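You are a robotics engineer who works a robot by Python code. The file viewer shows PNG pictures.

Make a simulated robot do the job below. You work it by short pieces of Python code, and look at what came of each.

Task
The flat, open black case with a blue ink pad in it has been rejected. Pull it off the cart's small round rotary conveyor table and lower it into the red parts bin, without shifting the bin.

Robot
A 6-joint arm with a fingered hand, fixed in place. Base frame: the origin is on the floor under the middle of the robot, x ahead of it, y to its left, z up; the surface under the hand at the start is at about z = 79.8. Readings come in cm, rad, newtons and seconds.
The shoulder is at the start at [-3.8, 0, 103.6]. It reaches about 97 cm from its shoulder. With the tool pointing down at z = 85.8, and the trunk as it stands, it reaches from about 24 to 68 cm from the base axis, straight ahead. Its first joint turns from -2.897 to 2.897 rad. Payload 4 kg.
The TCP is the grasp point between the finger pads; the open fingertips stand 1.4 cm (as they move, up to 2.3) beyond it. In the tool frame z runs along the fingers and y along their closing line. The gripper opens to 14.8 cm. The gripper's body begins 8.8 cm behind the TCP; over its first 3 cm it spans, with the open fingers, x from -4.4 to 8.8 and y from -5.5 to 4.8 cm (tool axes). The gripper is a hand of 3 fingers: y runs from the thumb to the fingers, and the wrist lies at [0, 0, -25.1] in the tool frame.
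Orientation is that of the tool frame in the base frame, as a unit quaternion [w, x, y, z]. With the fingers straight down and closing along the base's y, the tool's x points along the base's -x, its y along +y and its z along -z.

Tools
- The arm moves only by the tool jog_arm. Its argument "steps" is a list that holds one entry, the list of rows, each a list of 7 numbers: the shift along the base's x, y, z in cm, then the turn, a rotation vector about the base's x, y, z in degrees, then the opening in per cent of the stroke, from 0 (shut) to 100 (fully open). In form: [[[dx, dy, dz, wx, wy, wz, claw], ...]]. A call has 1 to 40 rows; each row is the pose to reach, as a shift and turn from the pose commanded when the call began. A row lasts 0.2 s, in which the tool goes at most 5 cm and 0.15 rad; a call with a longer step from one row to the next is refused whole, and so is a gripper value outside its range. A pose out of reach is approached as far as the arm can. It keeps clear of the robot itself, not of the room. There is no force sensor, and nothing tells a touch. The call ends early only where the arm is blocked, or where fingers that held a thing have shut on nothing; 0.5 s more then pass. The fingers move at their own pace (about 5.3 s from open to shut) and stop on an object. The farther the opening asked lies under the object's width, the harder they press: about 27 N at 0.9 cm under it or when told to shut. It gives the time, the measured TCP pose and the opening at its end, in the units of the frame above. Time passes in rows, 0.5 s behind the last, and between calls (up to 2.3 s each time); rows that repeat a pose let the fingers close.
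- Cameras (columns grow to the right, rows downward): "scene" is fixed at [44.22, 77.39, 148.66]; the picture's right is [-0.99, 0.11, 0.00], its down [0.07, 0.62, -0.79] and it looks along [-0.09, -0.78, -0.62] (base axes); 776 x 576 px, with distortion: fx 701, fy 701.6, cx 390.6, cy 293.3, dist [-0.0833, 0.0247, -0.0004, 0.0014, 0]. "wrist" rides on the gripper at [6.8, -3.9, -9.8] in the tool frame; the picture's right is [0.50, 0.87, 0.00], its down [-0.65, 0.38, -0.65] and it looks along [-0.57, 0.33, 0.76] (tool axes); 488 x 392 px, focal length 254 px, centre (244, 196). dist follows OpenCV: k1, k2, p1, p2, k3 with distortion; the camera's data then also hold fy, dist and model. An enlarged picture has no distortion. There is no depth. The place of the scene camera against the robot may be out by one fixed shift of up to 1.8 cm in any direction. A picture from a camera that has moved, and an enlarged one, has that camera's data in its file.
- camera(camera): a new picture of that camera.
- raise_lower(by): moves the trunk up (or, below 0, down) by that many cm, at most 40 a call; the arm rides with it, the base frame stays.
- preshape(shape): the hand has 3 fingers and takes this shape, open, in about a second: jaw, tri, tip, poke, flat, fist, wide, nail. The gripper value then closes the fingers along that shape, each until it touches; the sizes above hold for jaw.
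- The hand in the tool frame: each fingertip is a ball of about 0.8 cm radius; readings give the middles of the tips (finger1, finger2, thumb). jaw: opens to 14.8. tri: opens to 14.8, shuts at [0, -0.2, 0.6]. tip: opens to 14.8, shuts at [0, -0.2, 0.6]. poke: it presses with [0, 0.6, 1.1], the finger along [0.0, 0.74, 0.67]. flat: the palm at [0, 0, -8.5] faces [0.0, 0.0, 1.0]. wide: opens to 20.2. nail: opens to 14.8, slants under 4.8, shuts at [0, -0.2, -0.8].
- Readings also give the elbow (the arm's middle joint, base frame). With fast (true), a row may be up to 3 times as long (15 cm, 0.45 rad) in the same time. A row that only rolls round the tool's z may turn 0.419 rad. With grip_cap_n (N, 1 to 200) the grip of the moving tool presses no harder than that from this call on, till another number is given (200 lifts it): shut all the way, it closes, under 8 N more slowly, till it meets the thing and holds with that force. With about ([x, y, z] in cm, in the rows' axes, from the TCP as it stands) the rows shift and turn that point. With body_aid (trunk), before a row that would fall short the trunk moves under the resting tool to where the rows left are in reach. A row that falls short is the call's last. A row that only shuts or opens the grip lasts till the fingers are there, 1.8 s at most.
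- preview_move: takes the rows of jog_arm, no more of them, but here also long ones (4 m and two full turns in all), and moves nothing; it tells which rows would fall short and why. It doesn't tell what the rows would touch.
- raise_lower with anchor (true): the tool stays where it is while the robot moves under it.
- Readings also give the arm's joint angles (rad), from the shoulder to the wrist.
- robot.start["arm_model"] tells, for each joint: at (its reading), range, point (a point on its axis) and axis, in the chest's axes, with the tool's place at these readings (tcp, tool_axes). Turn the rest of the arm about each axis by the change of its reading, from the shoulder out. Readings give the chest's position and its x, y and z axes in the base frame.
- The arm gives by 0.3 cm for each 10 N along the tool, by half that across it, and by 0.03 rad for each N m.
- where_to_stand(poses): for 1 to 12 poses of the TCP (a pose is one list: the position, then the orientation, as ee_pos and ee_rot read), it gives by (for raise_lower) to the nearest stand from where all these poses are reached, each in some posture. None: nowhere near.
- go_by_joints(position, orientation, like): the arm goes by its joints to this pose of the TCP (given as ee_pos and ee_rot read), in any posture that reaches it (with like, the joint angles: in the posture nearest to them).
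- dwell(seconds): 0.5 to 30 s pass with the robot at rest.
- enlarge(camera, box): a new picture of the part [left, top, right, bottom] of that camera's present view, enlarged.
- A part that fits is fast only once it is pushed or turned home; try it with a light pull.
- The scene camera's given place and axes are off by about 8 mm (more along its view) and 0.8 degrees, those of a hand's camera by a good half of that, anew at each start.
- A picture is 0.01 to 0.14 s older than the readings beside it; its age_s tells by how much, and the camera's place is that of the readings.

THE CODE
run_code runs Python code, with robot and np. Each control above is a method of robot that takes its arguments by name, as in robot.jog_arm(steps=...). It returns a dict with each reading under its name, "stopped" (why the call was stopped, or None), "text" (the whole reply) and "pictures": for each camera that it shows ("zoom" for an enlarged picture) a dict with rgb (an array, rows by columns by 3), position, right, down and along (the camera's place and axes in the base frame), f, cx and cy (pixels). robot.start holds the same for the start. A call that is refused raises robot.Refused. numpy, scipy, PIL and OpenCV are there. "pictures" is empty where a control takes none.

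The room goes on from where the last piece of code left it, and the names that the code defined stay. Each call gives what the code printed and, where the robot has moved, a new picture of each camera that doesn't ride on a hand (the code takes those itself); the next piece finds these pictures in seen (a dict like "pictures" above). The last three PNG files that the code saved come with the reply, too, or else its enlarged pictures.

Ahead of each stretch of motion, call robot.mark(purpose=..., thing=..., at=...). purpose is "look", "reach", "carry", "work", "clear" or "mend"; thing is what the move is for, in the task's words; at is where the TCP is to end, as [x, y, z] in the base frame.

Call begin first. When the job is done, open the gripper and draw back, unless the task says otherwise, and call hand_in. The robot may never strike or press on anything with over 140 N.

Request:
begin()

```text
The code runs in /workdir/runs/start0.
time_s: 0.0
ee_pos: [40.38, 15.4, 112.17]
ee_rot: [-0.001, 0.0, 1.0, 0.0]
width: 14.79
shape: jaw
fingertips: [[7.14, 4.14, 0.55], [-7.09, 4.12, 0.68], [-0.02, -8.23, 0.62]]
joint angles: [-0.393, 0.051, 0.0, 1.515, -0.072, 1.407, -1.173]
elbow: [8.41, 2.04, 139.27]
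trunk travel left (down, up): [-18.7, 13.0]
chest position: [-6.64, -0.05, 104.18]
chest axes: [[0.983, 0.0002, -0.1836], [-0.0002, 1.0, 0.0], [0.1836, 0.0, 0.983]]
at 0 s; pictures: scene
```

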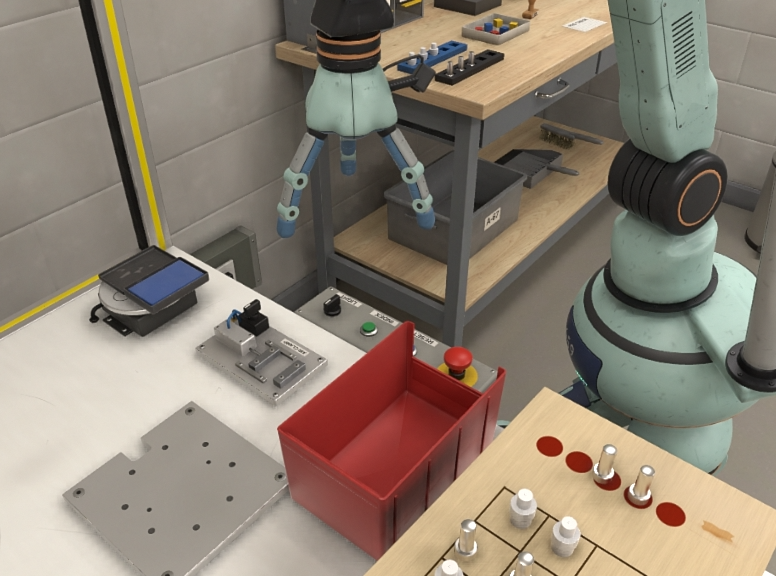

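```python
from PIL import Image
print(robot.start.keys())
print(robot.start['arm_model'])
s=robot.start['pictures']['scene']
print({k:v for k,v in s.items() if k!='rgb'})
z=robot.enlarge(camera='scene',box=[70,225,230,345])
zp=z['pictures']['zoom']; print({k:v for k,v in zp.items() if k!='rgb'}, zp['rgb'].shape)
Image.fromarray(zp['rgb']).save('z1.png')
w=robot.camera(camera='wrist'); wp=w['pictures']['wrist']; print({k:v for k,v in wp.items() if k!='rgb'})
Image.fromarray(wp['rgb']).resize((976,784),Image.LANCZOS).save('w0.png')
z2=robot.enlarge(camera='scene',box=[250,300,530,576]); zp2=z2['pictures']['zoom']
Image.fromarray(zp2['rgb']).save('z2.png')
```

```text
dict_keys(['stopped', 'text', 'time_s', 'ee_pos', 'ee_rot', 'width', 'shape', 'fingertips', 'joint angles', 'elbow', 'trunk travel left (down, up)', 'chest position', 'chest axes', 'pictures', 'arm_model'])
{'at': [-0.392, 0.04974, 0.0, 1.51442, -0.07121, 1.40639, -1.17338], 'range': [[-2.86234, 2.86234], [-1.46608, 2.05949], [0.0, 0.0], [0.03491, 2.56563], [-2.86234, 2.86234], [-2.00713, 2.00713], [-3.00197, 3.00197]], 'point': [[3.0, 0.0, -16.75], [3.0, 0.0, 0.0], [3.52, 0.21, 11.22], [8.23, 2.16, 37.2], [18.43, 6.38, 41.08], [40.15, 15.35, 41.24], [41.44, 15.35, 34.36]], 'axis': [[0.0, 0.0, -1.0], [-0.382, 0.9242, 0.0], [0.0, 0.0, 0.0], [-0.382, 0.9242, 0.0], [0.9242, 0.382, 0.0066], [-0.3806, 0.922, -0.0712], [0.1841, 0.0001, -0.9829]], 'slides': [False, False, False, False, False, False, False], 'tcp': [44.76, 15.35, 16.6], 'tool_axes': [[-0.9829, -0.0002, -0.1841], [-0.0002, 1.0, 0.0], [0.1841, 0.0001, -0.9829]]}
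{'position': array([ 44.22,  77.39, 148.66]), 'right': array([-0.994 ,  0.1095,  0.    ]), 'down': array([ 0.0678,  0.6156, -0.7851]), 'along': array([-0.0859, -0.7804, -0.6193]), 'f': 701.0, 'cx': 390.6, 'cy': 293.3, 'fy': 701.6, 'dist': array([-0.0833,  0.0247, -0.0004,  0.0014,  0.    ]), 'model': 'radial', 'age_s': 0.027}
{'position': array([ 44.22,  77.39, 148.66]), 'right': array([-0.994 ,  0.1095,  0.    ]), 'down': array([ 0.0678,  0.6156, -0.7851]), 'along': array([-0.0859, -0.7804, -0.6193]), 'f': 3285.1, 'cx': 1532.3, 'cy': 327.9, 'age_s': 0.027} (577, 776, 3)
{'position': array([ 33.4 ,  11.39, 122.03]), 'right': array([-0.4998,  0.8661,  0.001 ]), 'down': array([0.6556, 0.3775, 0.654 ]), 'along': array([ 0.566 ,  0.3276, -0.7565]), 'f': 254.5, 'cx': 244.0, 'cy': 196.0, 'age_s': 0.026}
at 0 s; pictures: z1.png, w0.png, z2.png
```

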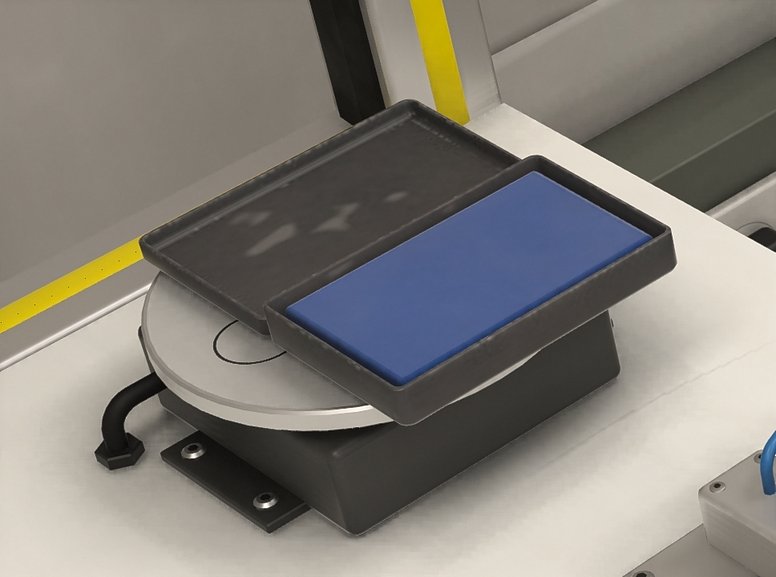

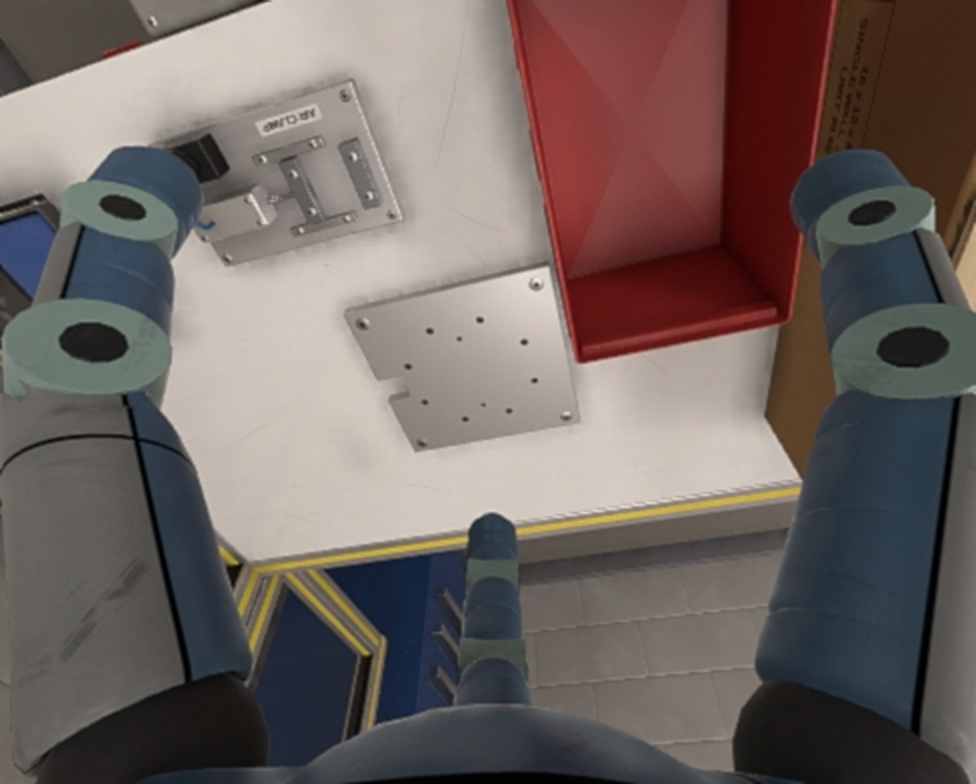

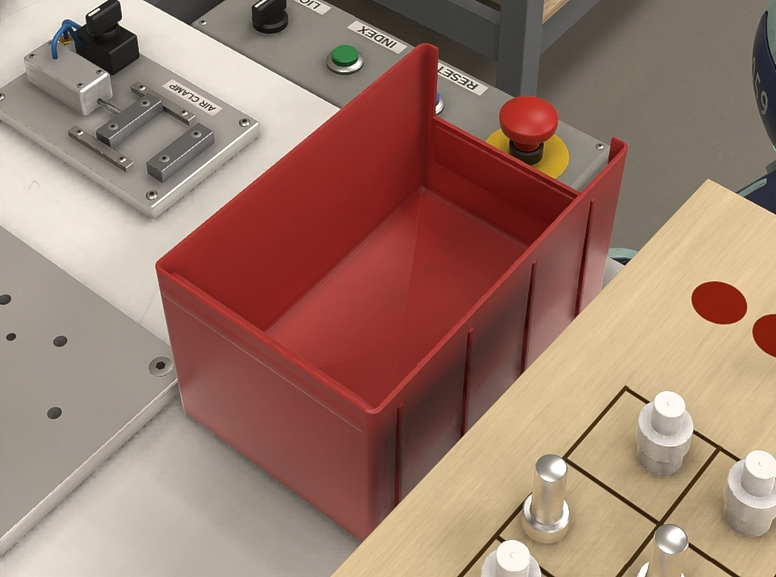

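```python
import cv2
from scipy.spatial.transform import Rotation as Rot
np.set_printoptions(precision=2,suppress=True)
def ray(p,u,v):
    if 'dist' in p and p.get('dist') is not None:
        K=np.array([[p['f'],0,p['cx']],[0,p.get('fy',p['f']),p['cy']],[0,0,1]])
        x,y=cv2.undistortPoints(np.array([[[u,v]]],float),K,np.array(p['dist']))[0,0]
    else:
        x=(u-p['cx'])/p['f']; y=(v-p['cy'])/p['f']
    d=p['along']+x*p['right']+y*p['down']
    return np.array(p['position'],float), d/np.linalg.norm(d)
def onz(p,u,v,z):
    o,d=ray(p,u,v); return o+d*(z-o[2])/d[2]
def tri(*rs):
    A=np.zeros((3,3));b=np.zeros(3)
    for o,d in rs:
        M=np.eye(3)-np.outer(d,d);A+=M;b+=M@o
    X=np.linalg.solve(A,b)
    return X,[np.linalg.norm(np.cross(X-o,d)) for o,d in rs]
def proj(p,X):
    X=np.array(X,float)-p['position']
    x=X@p['right']/(X@p['along']);y=X@p['down']/(X@p['along'])
    if p.get('dist') is not None:
        k1,k2,p1,p2,k3=p['dist'];r2=x*x+y*y;g=1+k1*r2+k2*r2*r2
        x,y=x*g+2*p1*x*y+p2*(r2+2*x*x),y*g+p1*(r2+2*y*y)+2*p2*x*y
    return np.array([p['cx']+p['f']*x,p['cy']+p.get('fy',p['f'])*y])
S0=s;W0=wp;Z1=zp;Z2=zp2
# plate screws
for n,a,b in [('plate screw near bin',(281,477),(536/2,284/2)),('plate screw2',(191,410),(362/2,323/2)),('plate screw3',(79,492),(421/2,443/2)),('plate4',(167,573),(566/2,415/2))]:
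    print(n,tri(ray(S0,*a),ray(W0,*b)))
for n,a,b in [('bin corner far L',(160,264),(579/2,361/2)),('bin corner near',(374,414),(790/2,320/2)),('clamp screw',(245,122),(345/2,95/2)),('clamp screw',(152,195),(393/2,214/2))]:
    print(n,tri(ray(Z2,*a),ray(W0,*b)))
print('case corner',tri(ray(Z1,669,228),ray(W0,44/2,196/2)))
print('finger', [ (proj(S0,np.array(robot.start['ee_pos'])+np.array(t)*[-1,1,-1]), proj(W0,np.array(robot.start['ee_pos'])+np.array(t)*[-1,1,-1])*2) for t in robot.start['fingertips']])
for z in (84,85,86,87,88):
    print(z,[onz(Z1,*a,z) for a in [(669,228),(535,155),(265,308),(402,395),(140,242),(408,99)]])
z=robot.enlarge(camera='wrist',box=[0,70,100,190]); Image.fromarray(z['pictures']['zoom']['rgb']).save('z1.png')
z=robot.enlarge(camera='scene',box=[0,0,330,380]); Image.fromarray(z['pictures']['zoom']['rgb']).save('z2.png')
z=robot.enlarge(camera='scene',box=[240,0,500,250]); Image.fromarray(z['pictures']['zoom']['rgb']).save('z3.png')
```

```text
plate screw near bin (array([50.99, 26.16, 81.69]), [np.float64(0.4533672514526037), np.float64(0.4533672514525971)])
plate screw2 (array([62.79, 14.25, 81.35]), [np.float64(0.41138583313476673), np.float64(0.4113858331347767)])
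plate screw3 (array([74.55, 26.05, 81.63]), [np.float64(0.27947041700664016), np.float64(0.27947041700661757)])
plate4 (array([62.57, 37.63, 82.07]), [np.float64(0.544144656396501), np.float64(0.5441446563965162)])
bin corner far L (array([50.01, 28.31, 92.66]), [np.float64(0.45795484482930426), np.float64(0.4579548448293216)])
bin corner near (array([40.05, 38.36, 92.92]), [np.float64(0.5892603102496641), np.float64(0.5892603102496704)])
clamp screw (array([45.63,  6.33, 81.15]), [np.float64(0.6019878483777868), np.float64(0.6019878483777844)])
clamp screw (array([51.76, 12.64, 81.34]), [np.float64(0.5725672437964684), np.float64(0.572567243796469)])
case corner (array([ 62.12, -10.45,  84.68]), [np.float64(0.8544095922575218), np.float64(0.8544095922575371)])
finger [(array([437.07, 219.41]), array([835.05, 205.22])), (array([292.12, 229.17]), array([487.96, 539.78])), (array([355.81, 164.77]), array([140.97, 205.13]))]
84 [array([ 63.03, -12.52,  84.  ]), array([ 67.97, -17.26,  84.  ]), array([75.48, -9.56, 84.  ]), array([70.43, -4.59, 84.  ]), array([ 80.25, -13.63,  84.  ]), array([ 72.8 , -21.19,  84.  ])]
85 [array([ 62.74, -11.12,  85.  ]), array([ 67.6, -15.8,  85. ]), array([75.  , -8.21, 85.  ]), array([70.02, -3.32, 85.  ]), array([ 79.69, -12.23,  85.  ]), array([ 72.36, -19.66,  85.  ])]
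86 [array([62.45, -9.73, 86.  ]), array([ 67.24, -14.33,  86.  ]), array([74.52, -6.87, 86.  ]), array([69.61, -2.05, 86.  ]), array([ 79.13, -10.82,  86.  ]), array([ 71.92, -18.14,  86.  ])]
87 [array([62.16, -8.34, 87.  ]), array([ 66.87, -12.87,  87.  ]), array([74.03, -5.52, 87.  ]), array([69.21, -0.78, 87.  ]), array([78.57, -9.41, 87.  ]), array([ 71.48, -16.62,  87.  ])]
88 [array([61.87, -6.95, 88.  ]), array([ 66.5, -11.4,  88. ]), array([73.55, -4.18, 88.  ]), array([68.8 ,  0.48, 88.  ]), array([78.02, -8.  , 88.  ]), array([ 71.03, -15.09,  88.  ])]
at 0 s; pictures: z1.png, z2.png, z3.png
```

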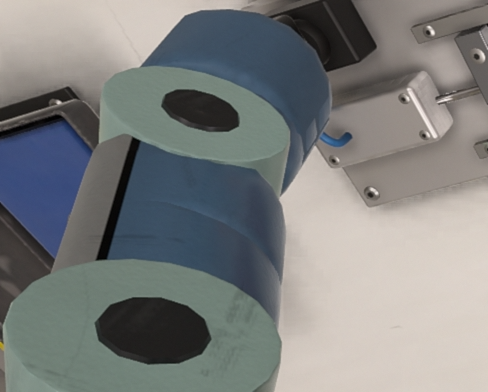

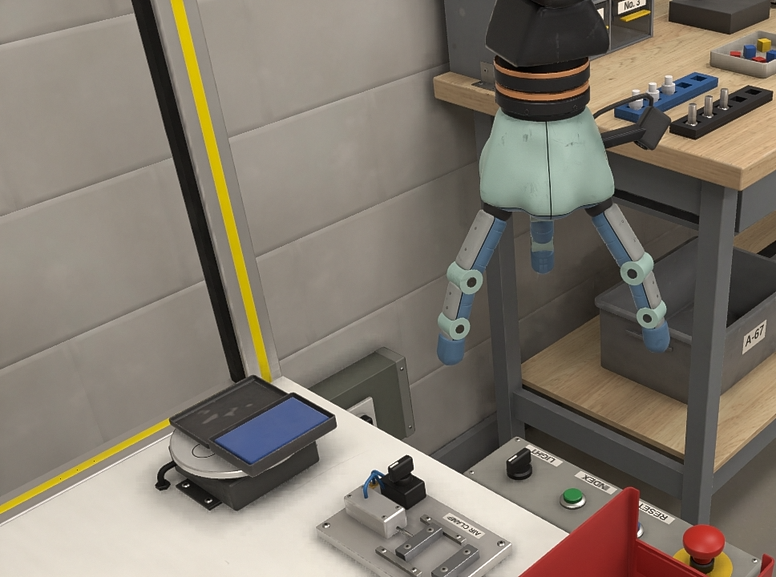

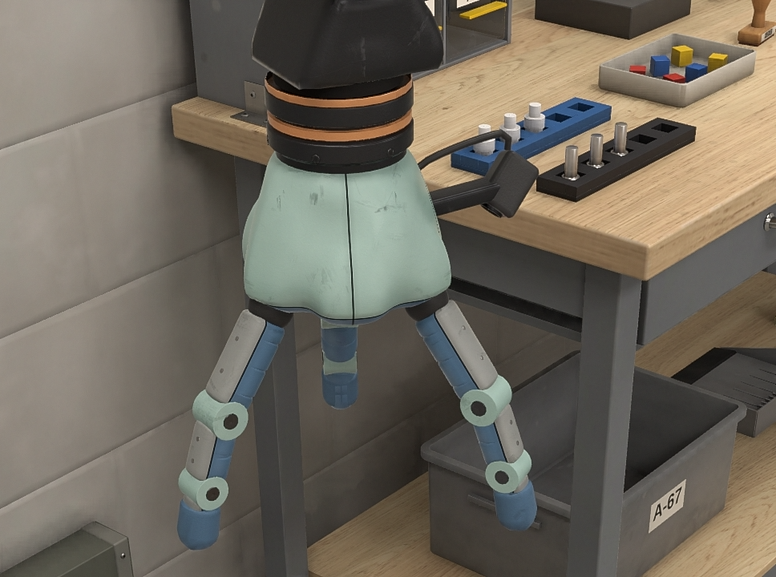

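```python
R0=Rot.from_quat([0,1,0,0])  # xyzw
def quat(R):
    q=R.as_quat(); return [q[3],q[0],q[1],q[2]]
def Ryaw(a): return Rot.from_euler('z',a,degrees=True)*R0
for P in ([[67,-8.5,85]+quat(Ryaw(-74))],[[68,-8.5,85]+quat(Ryaw(-74)),[67,-8.5,95]+quat(Ryaw(-74)),[37,25,82]+quat(Ryaw(15)),[37,25,99]+quat(Ryaw(15))]):
    print(robot.where_to_stand(poses=P)['text'])
p0=np.array(robot.start['ee_pos'])
for T in ([67,-8.5,85],[67,-8.5,90],[66,-7.5,96],[64,-6,98]):
    print(T,robot.preview_move(steps=[[list(np.array(T)-p0)+[0,0,-74,85]]])['text'])
print('post',onz(S0,160,247,80.5),onz(S0,0,335,81),'cart corner',onz(S0,172,245,80.5))
for n,a in [('A',(160,264)),('B',(374,414)),('C',(430,43)),('D',(624,141))]:
    print(n,onz(Z2,*a,92.7))
print('bottom',onz(Z2,186,414,80.5),onz(Z2,425,188,80.8))
print('board',[onz(S0,545,388,z) for z in (95,100,105,110)],[onz(S0,365,575,z) for z in (95,100,105,110)])
z=robot.enlarge(camera='scene',box=[90,240,215,320]); Z3=z['pictures']['zoom']; Image.fromarray(np.clip((Z3['rgb']/255.)**0.6*255,0,255).astype('uint8')).resize((1552,1154),Image.BICUBIC).save('z1.png')
z=robot.enlarge(camera='wrist',box=[300,0,488,260]); Image.fromarray(z['pictures']['zoom']['rgb']).save('z2.png')
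z=robot.enlarge(camera='wrist',box=[80,240,260,380]); Image.fromarray(z['pictures']['zoom']['rgb']).save('z3.png')
```

```text
by: None
by: None
[67, -8.5, 85] every row is in reach
fingertips at the last pose, as now bent (base frame): [[68.9, -0.6, 84.5], [72.8, -14.2, 84.5], [59.0, -10.8, 84.5]]
[67, -8.5, 90] every row is in reach
fingertips at the last pose, as now bent (base frame): [[68.9, -0.6, 89.5], [72.8, -14.2, 89.5], [59.0, -10.8, 89.5]]
[66, -7.5, 96] every row is in reach
fingertips at the last pose, as now bent (base frame): [[67.9, 0.4, 95.5], [71.8, -13.2, 95.5], [58.0, -9.8, 95.5]]
[64, -6, 98] every row is in reach
fingertips at the last pose, as now bent (base frame): [[65.9, 1.9, 97.5], [69.8, -11.7, 97.5], [56.0, -8.3, 97.5]]
post [ 73.08 -25.73  80.5 ] [93.67 -4.27 81.  ] cart corner [ 71.06 -26.11  80.5 ]
A [50.43 28.08 92.7 ]
B [40.61 38.08 92.7 ]
C [34.67 12.6  92.7 ]
D [25.12 22.01 92.7 ]
bottom [50.19 28.37 80.5 ] [34.85 13.06 80.8 ]
board [array([22.29, 27.66, 95.  ]), array([ 24.33,  32.3 , 100.  ]), array([ 26.38,  36.93, 105.  ]), array([ 28.42,  41.56, 110.  ])] [array([43.01, 46.88, 95.  ]), array([ 43.12,  49.72, 100.  ]), array([ 43.23,  52.57, 105.  ]), array([ 43.34,  55.41, 110.  ])]
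at 0 s; pictures: scene, z1.png, z2.png, z3.png
```

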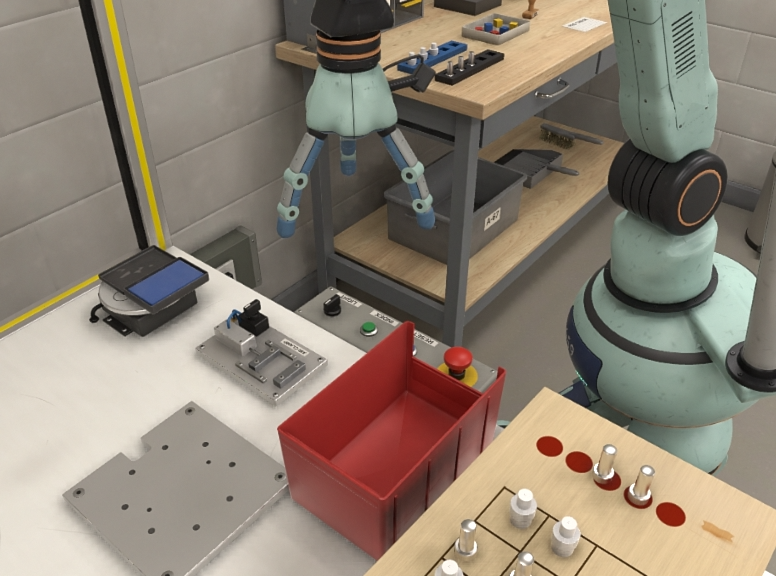

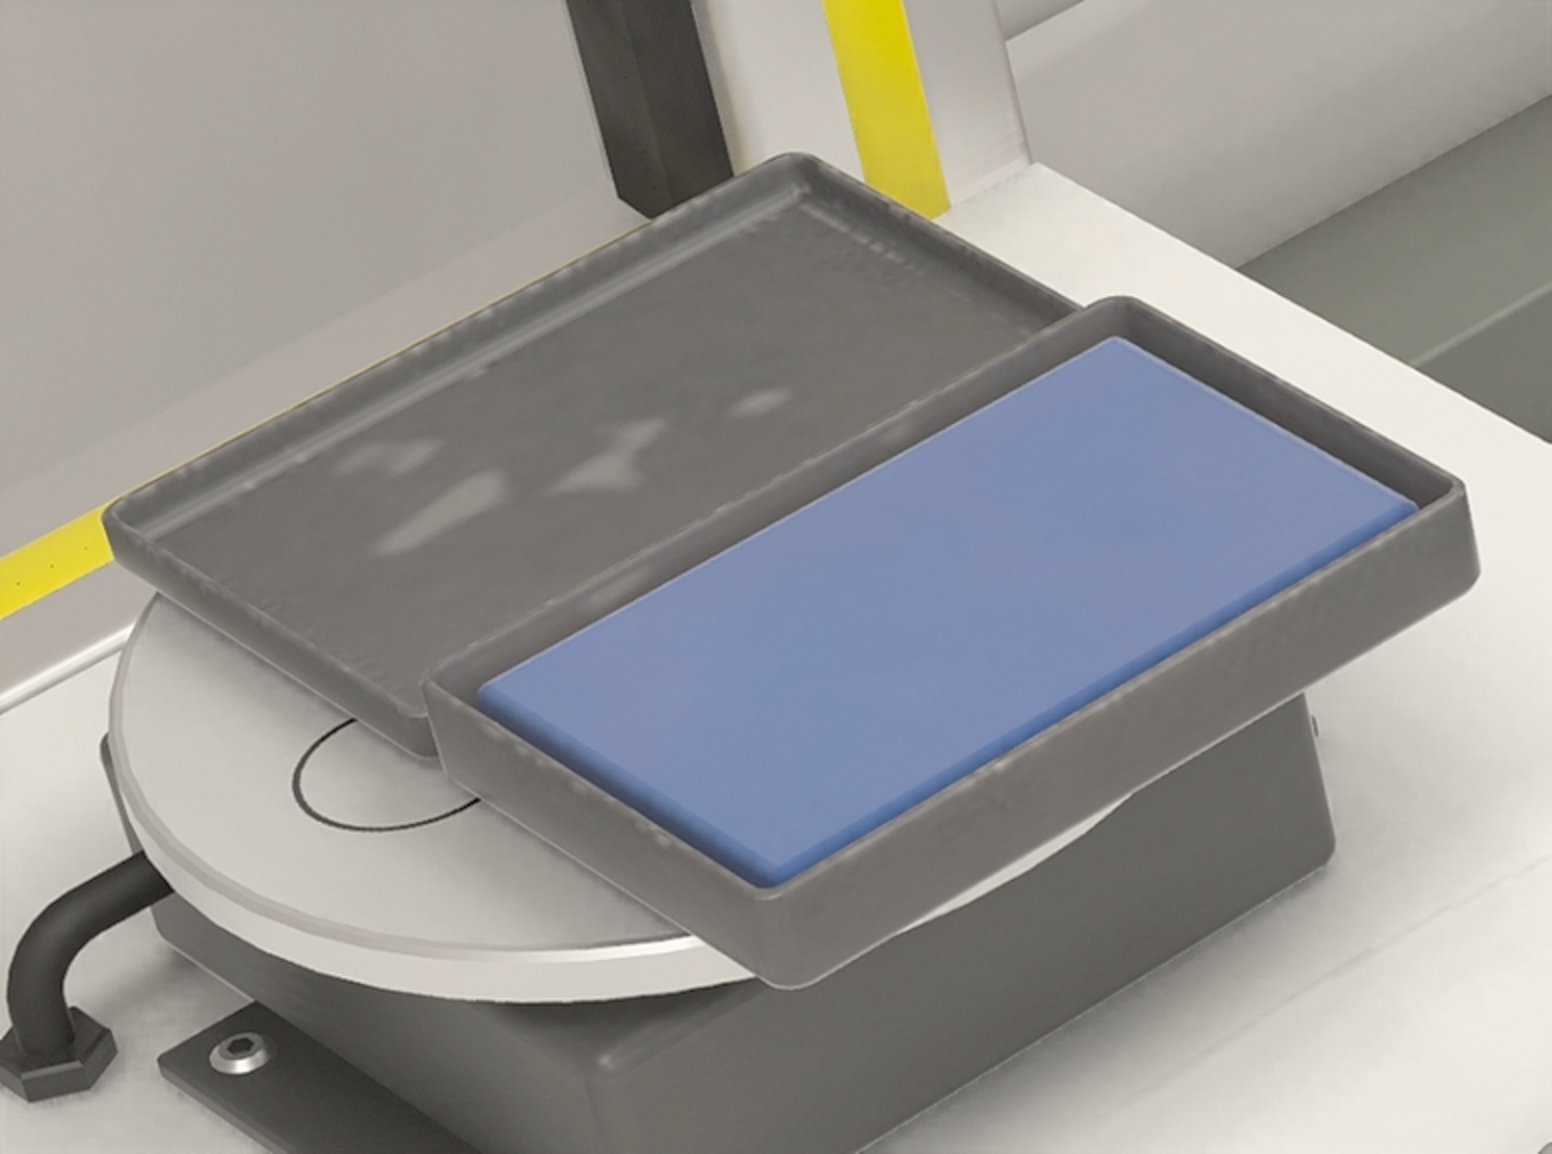

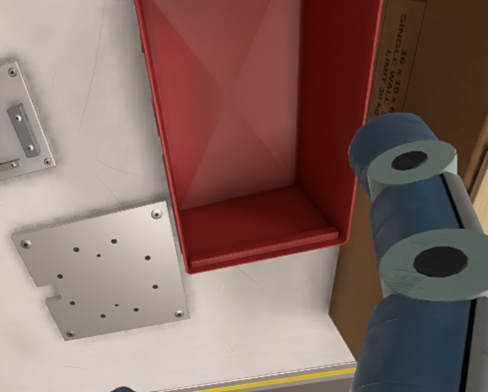

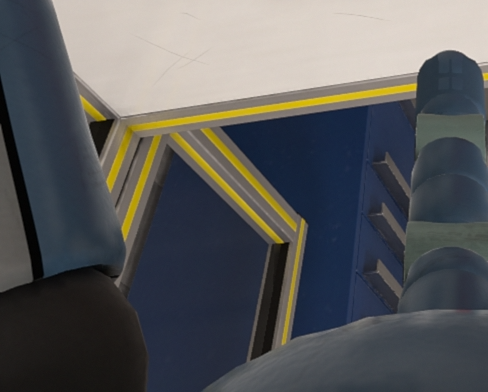

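```python
for T in ([68,-9,84.5],[69,-9,84.5],[70,-9,84.5],[72,-9,84.5],[68,-9,92],[68,-9,99]):
    print(T,robot.preview_move(steps=[[list(np.array(T)-p0)+[0,0,-74,85]]])['text'])
for T in ([37,25,81.5],[37,25,99]):
    print(T,robot.preview_move(steps=[[list(np.array(T)-p0)+[0,0,15,65]]])['text'])
print(robot.where_to_stand(poses=[[64,-8.5,85]+quat(Ryaw(-74))]))
print(robot.where_to_stand(poses=[[37,25,82]+quat(Ryaw(15))]))
```

```text
[68, -9, 84.5] every row is in reach
fingertips at the last pose, as now bent (base frame): [[69.9, -1.1, 84.0], [73.8, -14.7, 84.0], [60.0, -11.3, 84.0]]
[69, -9, 84.5] would fall short: row 1 (row 1: the arm is stretched; short by 1.5 cm and 0.035 rad; the last pose is in reach with the trunk moved by 10.0 cm; with body_aid the robot looks for a place from which the rows are in reach)
fingertips at the last pose, as now bent (base frame): [[70.9, -1.1, 84.0], [74.8, -14.7, 84.0], [61.0, -11.3, 84.0]]
[70, -9, 84.5] would fall short: row 1 (row 1: the arm is stretched; short by 3.1 cm and 0.087 rad; no clear posture reaches the last pose from here; it does with the tool turned by [0.14, -0.506, 0.0] rad about the base axes; with body_aid the robot looks for a place from which the rows are in reach)
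fingertips at the last pose, as now bent (base frame): [[71.9, -1.1, 84.0], [75.8, -14.7, 84.0], [62.0, -11.3, 84.0]]
[72, -9, 84.5] would fall short: row 1 (row 1: the arm is stretched; short by 6.2 cm and 0.157 rad; no clear posture reaches the last pose from here; it does with the tool turned by [0.14, -0.506, 0.0] rad about the base axes; with body_aid the robot looks for a place from which the rows are in reach)
fingertips at the last pose, as now bent (base frame): [[73.9, -1.1, 84.0], [77.8, -14.7, 84.0], [64.0, -11.3, 84.0]]
[68, -9, 92] would fall short: row 1 (row 1: the arm is stretched; short by 1.5 cm and 0.052 rad; the last pose is in reach with the trunk moved by 5.0 cm; with body_aid the robot looks for a place from which the rows are in reach)
fingertips at the last pose, as now bent (base frame): [[69.9, -1.1, 91.5], [73.8, -14.7, 91.5], [60.0, -11.3, 91.5]]
[68, -9, 99] would fall short: row 1 (row 1: the arm is stretched; short by 4.1 cm and 0.14 rad; the last pose is in reach with the trunk moved by 10.0 cm; with body_aid the robot looks for a place from which the rows are in reach)
fingertips at the last pose, as now bent (base frame): [[69.9, -1.1, 98.5], [73.8, -14.7, 98.5], [60.0, -11.3, 98.5]]
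[37, 25, 81.5] every row is in reach
fingertips at the last pose, as now bent (base frame): [[29.0, 27.1, 81.0], [42.7, 30.8, 81.0], [39.0, 17.0, 81.0]]
[37, 25, 99] every row is in reach
fingertips at the last pose, as now bent (base frame): [[29.0, 27.1, 98.5], [42.7, 30.8, 98.5], [39.0, 17.0, 98.5]]
{'stopped': None, 'text': 'by: 10.0', 'by': 10.0, 'pictures': {}}
{'stopped': None, 'text': 'by: 0.0', 'by': 0.0, 'pictures': {}}
at 0 s; pictures: scene
```

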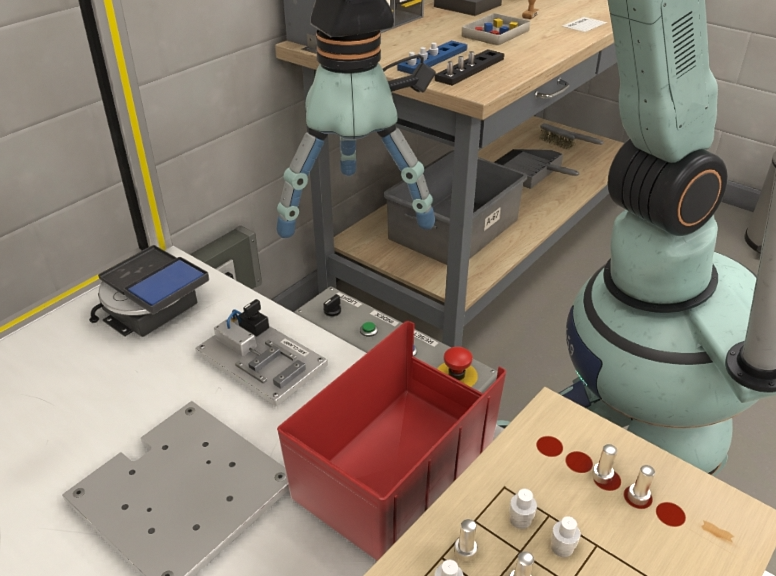

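```python
def enl(cam,box,name=None,scale=1,gam=1):
    p=robot.enlarge(camera=cam,box=box)['pictures']['zoom']
    if name:
        im=Image.fromarray(np.clip((p['rgb']/255.)**gam*255,0,255).astype('uint8'))
        im.resize((im.width*scale,im.height*scale),Image.BICUBIC).save(name)
    return p
ZA=enl('scene',[40,330,370,576],'z1.png')
WA=enl('wrist',[90,25,350,234],'z2.png',2)
ZF=enl('scene',[265,120,450,257],'z3.png')
```

```text
at 0 s; pictures: z1.png, z2.png, z3.png
```

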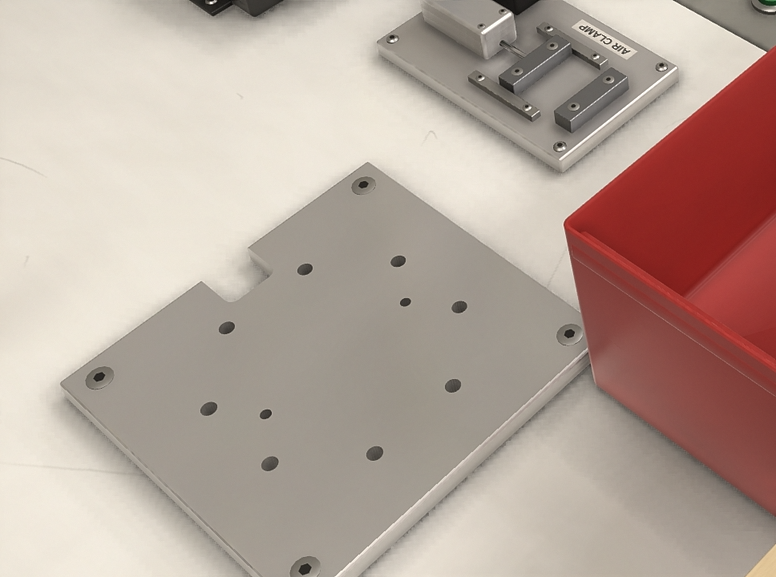

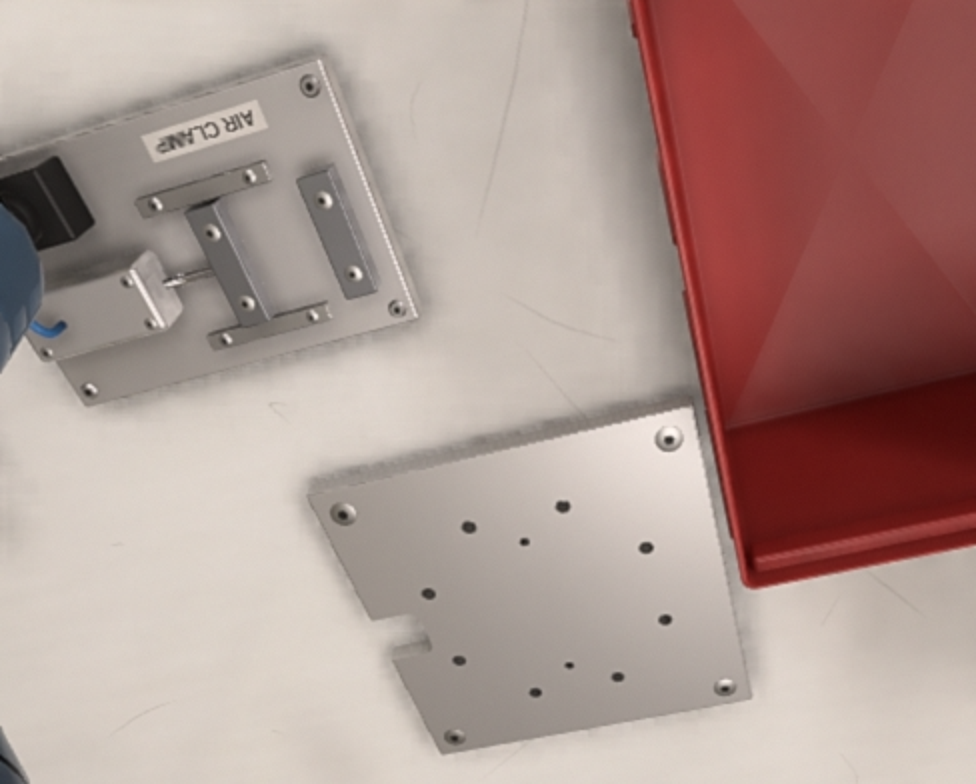

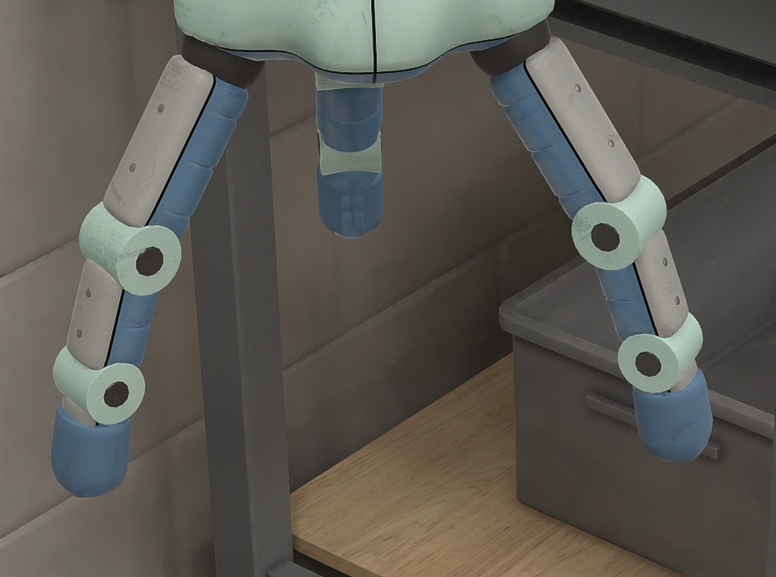

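```python
from scipy.optimize import least_squares
def pose(r): 
    q=r['ee_rot']; return np.array(r['ee_pos'],float), Rot.from_quat([q[1],q[2],q[3],q[0]])
def tips(r):
    p,R=pose(r); return p+R.apply(np.array(r['fingertips']))
r0=robot.start
def cS(p,x):
    q=dict(p); R=Rot.from_rotvec(x[3:6]); q['position']=p['position']+x[:3]
    for k in('right','down','along'): q[k]=R.apply(p[k])
    return q
def cW(p,r,x):
    _,Rt=pose(r); q=dict(p); R=Rot.from_rotvec(Rt.apply(x[9:12])); q['position']=p['position']+Rt.apply(x[6:9])
    for k in('right','down','along'): q[k]=R.apply(p[k])
    return q
def cam(p,r,x): return cS(p,x) if r is None else cW(p,r,x)
def h(u,v,s=2): return ((u+.5)/s-.5,(v+.5)/s-.5)
pts={}
def add(n,p,r,uv,sig): pts.setdefault(n,[]).append((p,r,np.array(uv,float),sig))
for n,a,b in [('p1',(363,185),(343,514)),('p2',(569,334),(668,438)),('p3',(99,377),(454,737)),('p4',(305,569),(724,687)),
 ('p5',(398,261),(469,527)),('p6',(459,307),(563,506)),('p7',(452.5,385.5),(646,547.5)),('p8',(374.5,453),(665,619.5)),('p9',(269.5,463.5),(617.5,677)),('p10',(208.5,408.5),(535,692.5)),('p11',(226.5,327.5),(459,660.5)),('p12',(305,269),(428.5,593.5)),
 ('c1',(662,67),(309,85)),('c2',(560,146),(396,308)),('c3',(393,38),(89,390)),('c4',(608,79),(324,200)),('c5',(575,106),(354,273)),('c6',(552,45),(212,232)),('c7',(517,71),(247,303))]:
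    add(n,ZA,None,a,1.0); add(n,WA,r0,h(*b),0.6)
known=[]
for X,a in zip(tips(r0),[(675,426),(88,462),(351,207)]): known.append((X,ZF,None,np.array(a,float),5))
for X,a in zip(tips(r0),[(846,203),(492,538),(148,200)]): known.append((X,W0,r0,np.array(h(*a)),3))
def solve(extra=None):
    names=[n for n in pts if len(pts[n])>1]
    X0=[tri(*[ray(p,*uv) for p,r,uv,s in pts[n]])[0] for n in names]
    def res(v):
        x=v[:12];P=dict(zip(names,v[12:].reshape(-1,3)));e=[x[:3]/1.0,x[3:6]/0.01,x[6:9]/0.3,x[9:12]/0.006]
        cache={}
        def C(p,r):
            if id(p) not in cache: cache[id(p)]=cam(p,r,x)
            return cache[id(p)]
        for n in names:
            for p,r,uv,s in pts[n]: e.append((proj(C(p,r),P[n])-uv)/s)
        for X,p,r,uv,s in known: e.append((proj(C(p,r),X)-uv)/s)
        zs=np.array([P[n][2] for n in names if n[0]=='p']); e.append((zs-zs.mean())/0.05)
        if extra: e.append(np.array(extra(P)))
        return np.concatenate(e)
    o=least_squares(res,np.r_[np.zeros(12),np.ravel(X0)],loss='soft_l1',x_scale='jac')
    cov=np.linalg.inv(o.jac.T@o.jac); sd=np.sqrt(np.diag(cov))
    return o.x[:12],dict(zip(names,o.x[12:].reshape(-1,3))),dict(zip(names,sd[12:].reshape(-1,3))),o
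add('caseFR',Z1,None,(669,226),3);add('caseFR',W0,r0,h(44,196),1.5)
x,P,SD,o=solve(); print(x[:3],np.degrees(x[3:6]),x[6:9],np.degrees(x[9:]),o.cost)
for n in P: print(n,P[n],SD[n])
for z in (84.5,85,85.5,86):
    print(z,[onz(cS(Z3,x),*h(*a),z) for a in [(1462,484),(1122,296),(424,678),(768,897)]])
```

```text
[-0.33  1.67  0.96] [-0.14  0.21 -0.31] [-0.16  0.   -0.03] [ 0.52 -0.01 -0.13] 9.9197650858877
p1 [62.77 14.16 81.05] [0.33 0.24 0.4 ]
p2 [50.85 26.02 81.05] [0.21 0.21 0.4 ]
p3 [74.71 26.01 81.05] [0.45 0.27 0.41]
p4 [62.78 37.88 81.06] [0.32 0.29 0.41]
p5 [60.24 20.04 81.05] [0.29 0.22 0.4 ]
p6 [56.7  23.58 81.05] [0.26 0.22 0.4 ]
p7 [56.72 28.56 81.05] [0.25 0.23 0.4 ]
p8 [60.25 32.08 81.06] [0.29 0.25 0.4 ]
p9 [65.27 32.09 81.05] [0.34 0.26 0.4 ]
p10 [68.81 28.54 81.05] [0.38 0.26 0.4 ]
p11 [68.8  23.56 81.05] [0.38 0.25 0.4 ]
p12 [65.24 20.03 81.05] [0.34 0.24 0.4 ]
c1 [45.31  6.09 80.95] [0.19 0.25 0.44]
c2 [51.54 12.31 81.04] [0.23 0.22 0.41]
c3 [62.3   1.52 81.  ] [0.37 0.33 0.46]
c4 [48.52  8.11 82.15] [0.21 0.23 0.41]
c5 [50.57 10.2  82.17] [0.22 0.22 0.4 ]
c6 [51.98  4.62 82.12] [0.25 0.27 0.43]
c7 [54.09  6.73 82.11] [0.26 0.25 0.42]
caseFR [61.67 -9.79 86.07] [0.44 1.06 0.87]
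84.5 [array([ 62.15, -11.96,  84.5 ]), array([ 67.06, -16.78,  84.5 ]), array([74.78, -9.2 , 84.5 ]), array([69.8 , -4.24, 84.5 ])]
85 [array([ 62.01, -11.26,  85.  ]), array([ 66.88, -16.04,  85.  ]), array([74.55, -8.52, 85.  ]), array([69.6, -3.6, 85. ])]
85.5 [array([ 61.87, -10.56,  85.5 ]), array([ 66.71, -15.3 ,  85.5 ]), array([74.31, -7.85, 85.5 ]), array([69.4 , -2.96, 85.5 ])]
86 [array([61.73, -9.86, 86.  ]), array([ 66.53, -14.57,  86.  ]), array([74.07, -7.17, 86.  ]), array([69.2 , -2.33, 86.  ])]
at 0 s; pictures: none, as the robot has not moved
```

```python
cmd={'p':p0.copy(),'R':pose(r0)[1],'g':100.0}
def ease(t): return t*t*(3-2*t)
def rows_to(p,R,g,n):
    dp=np.array(p,float)-cmd['p']; w=(R*cmd['R'].inv()).as_rotvec(degrees=True)
    return [[float(v) for v in list(dp*ease(i/n))+list(w*ease(i/n))+[cmd['g']+(g-cmd['g'])*ease(i/n)]] for i in range(1,n+1)]
def run(rows,**k):
    r=robot.jog_arm(steps=[rows],**k); l=rows[-1]
    cmd['p']=cmd['p']+np.array(l[:3]); cmd['R']=Rot.from_rotvec(l[3:6],degrees=True)*cmd['R']; cmd['g']=l[6]
    print(r['text']); print('stopped',r['stopped'],'cmd',cmd['p']); return r
T=[65.5,-6.7,93.5]
rows=rows_to(T,Ryaw(-74.5),85,15)
print(robot.preview_move(steps=[rows])['text'])
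robot.mark(purpose='reach',thing='black case with the blue ink pad',at=T)
r1=run(rows)
W1=robot.camera(camera='wrist'); r1=W1 if 'ee_pos' in W1 else r1; W1=W1['pictures']['wrist']
Image.fromarray(W1['rgb']).resize((976,784),Image.LANCZOS).save('w1.png')
```

```text
every row is in reach
fingertips at the last pose, as now bent (base frame): [[67.5, 1.2, 92.9], [71.3, -12.5, 93.0], [57.5, -8.9, 93.0]]
time_s: 3.4
ee_pos: [65.27, -6.61, 93.73]
ee_rot: [-0.001, 0.607, 0.795, -0.002]
width: 12.45
shape: jaw
fingertips: [[6.1, 3.56, 0.59], [-6.08, 3.5, 0.59], [-0.05, -7.08, 0.61]]
joint angles: [0.101, 0.885, 0.0, 0.597, 0.017, 1.478, -0.37]
elbow: [30.82, -3.28, 118.19]
joints allow a turn about the tool's z of: [3.316, -2.618]
trunk travel left (down, up): [-18.7, 13.0]
chest position: [-6.64, -0.06, 104.18]
chest axes: [[0.983, 0.0, -0.1836], [0.0, 1.0, 0.0001], [0.1836, -0.0001, 0.983]]
stopped None cmd [65.5 -6.7 93.5]
at 3 s; pictures: scene, w1.png
```

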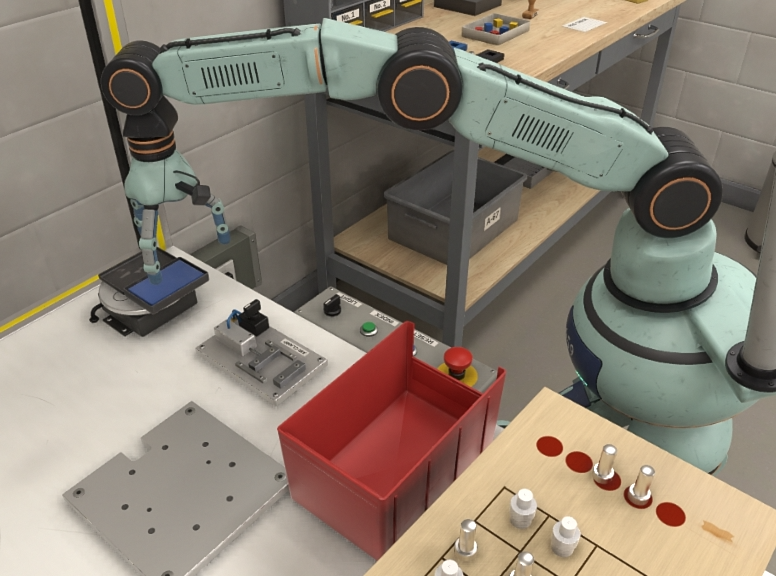

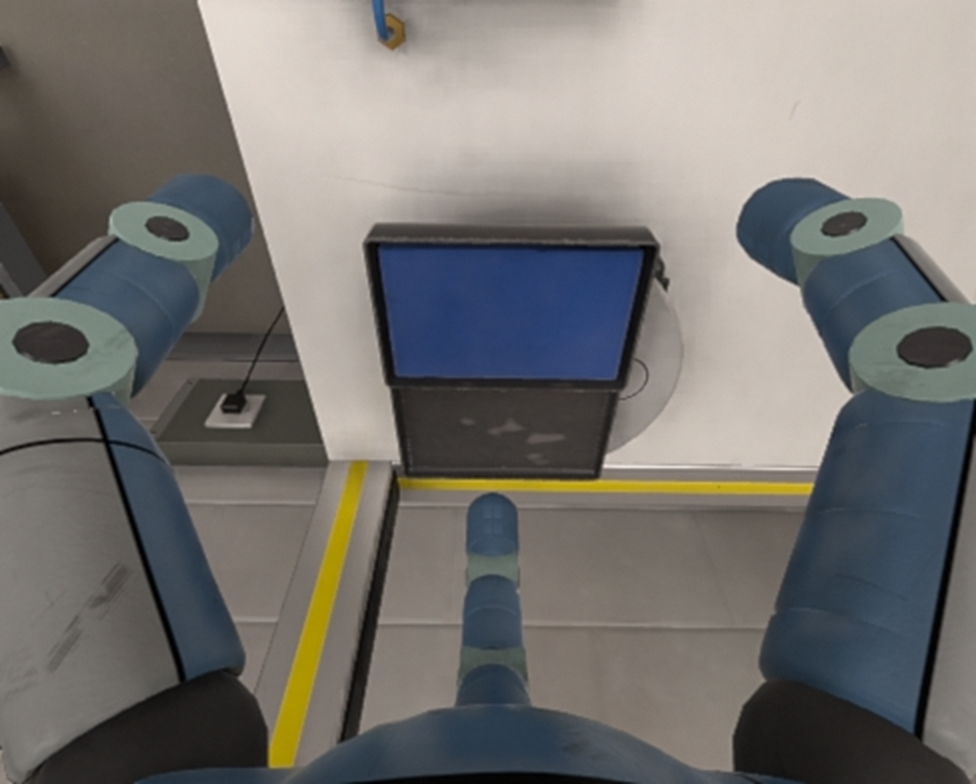

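```python
print(r1['ee_pos'],r1['ee_rot'],W1['position'])
WB=enl('wrist',[170,104,350,249],'z1.png',3,0.6)
ZG=enl('scene',[100,180,262,300],'z2.png',2)
WF=enl('wrist',[60,70,440,375],'z3.png',2)
```

```text
[65.27, -6.61, 93.73] [-0.001, 0.607, 0.795, -0.002] [ 59.6   -1.32 103.41]
at 3 s; pictures: z1.png, z2.png, z3.png
```

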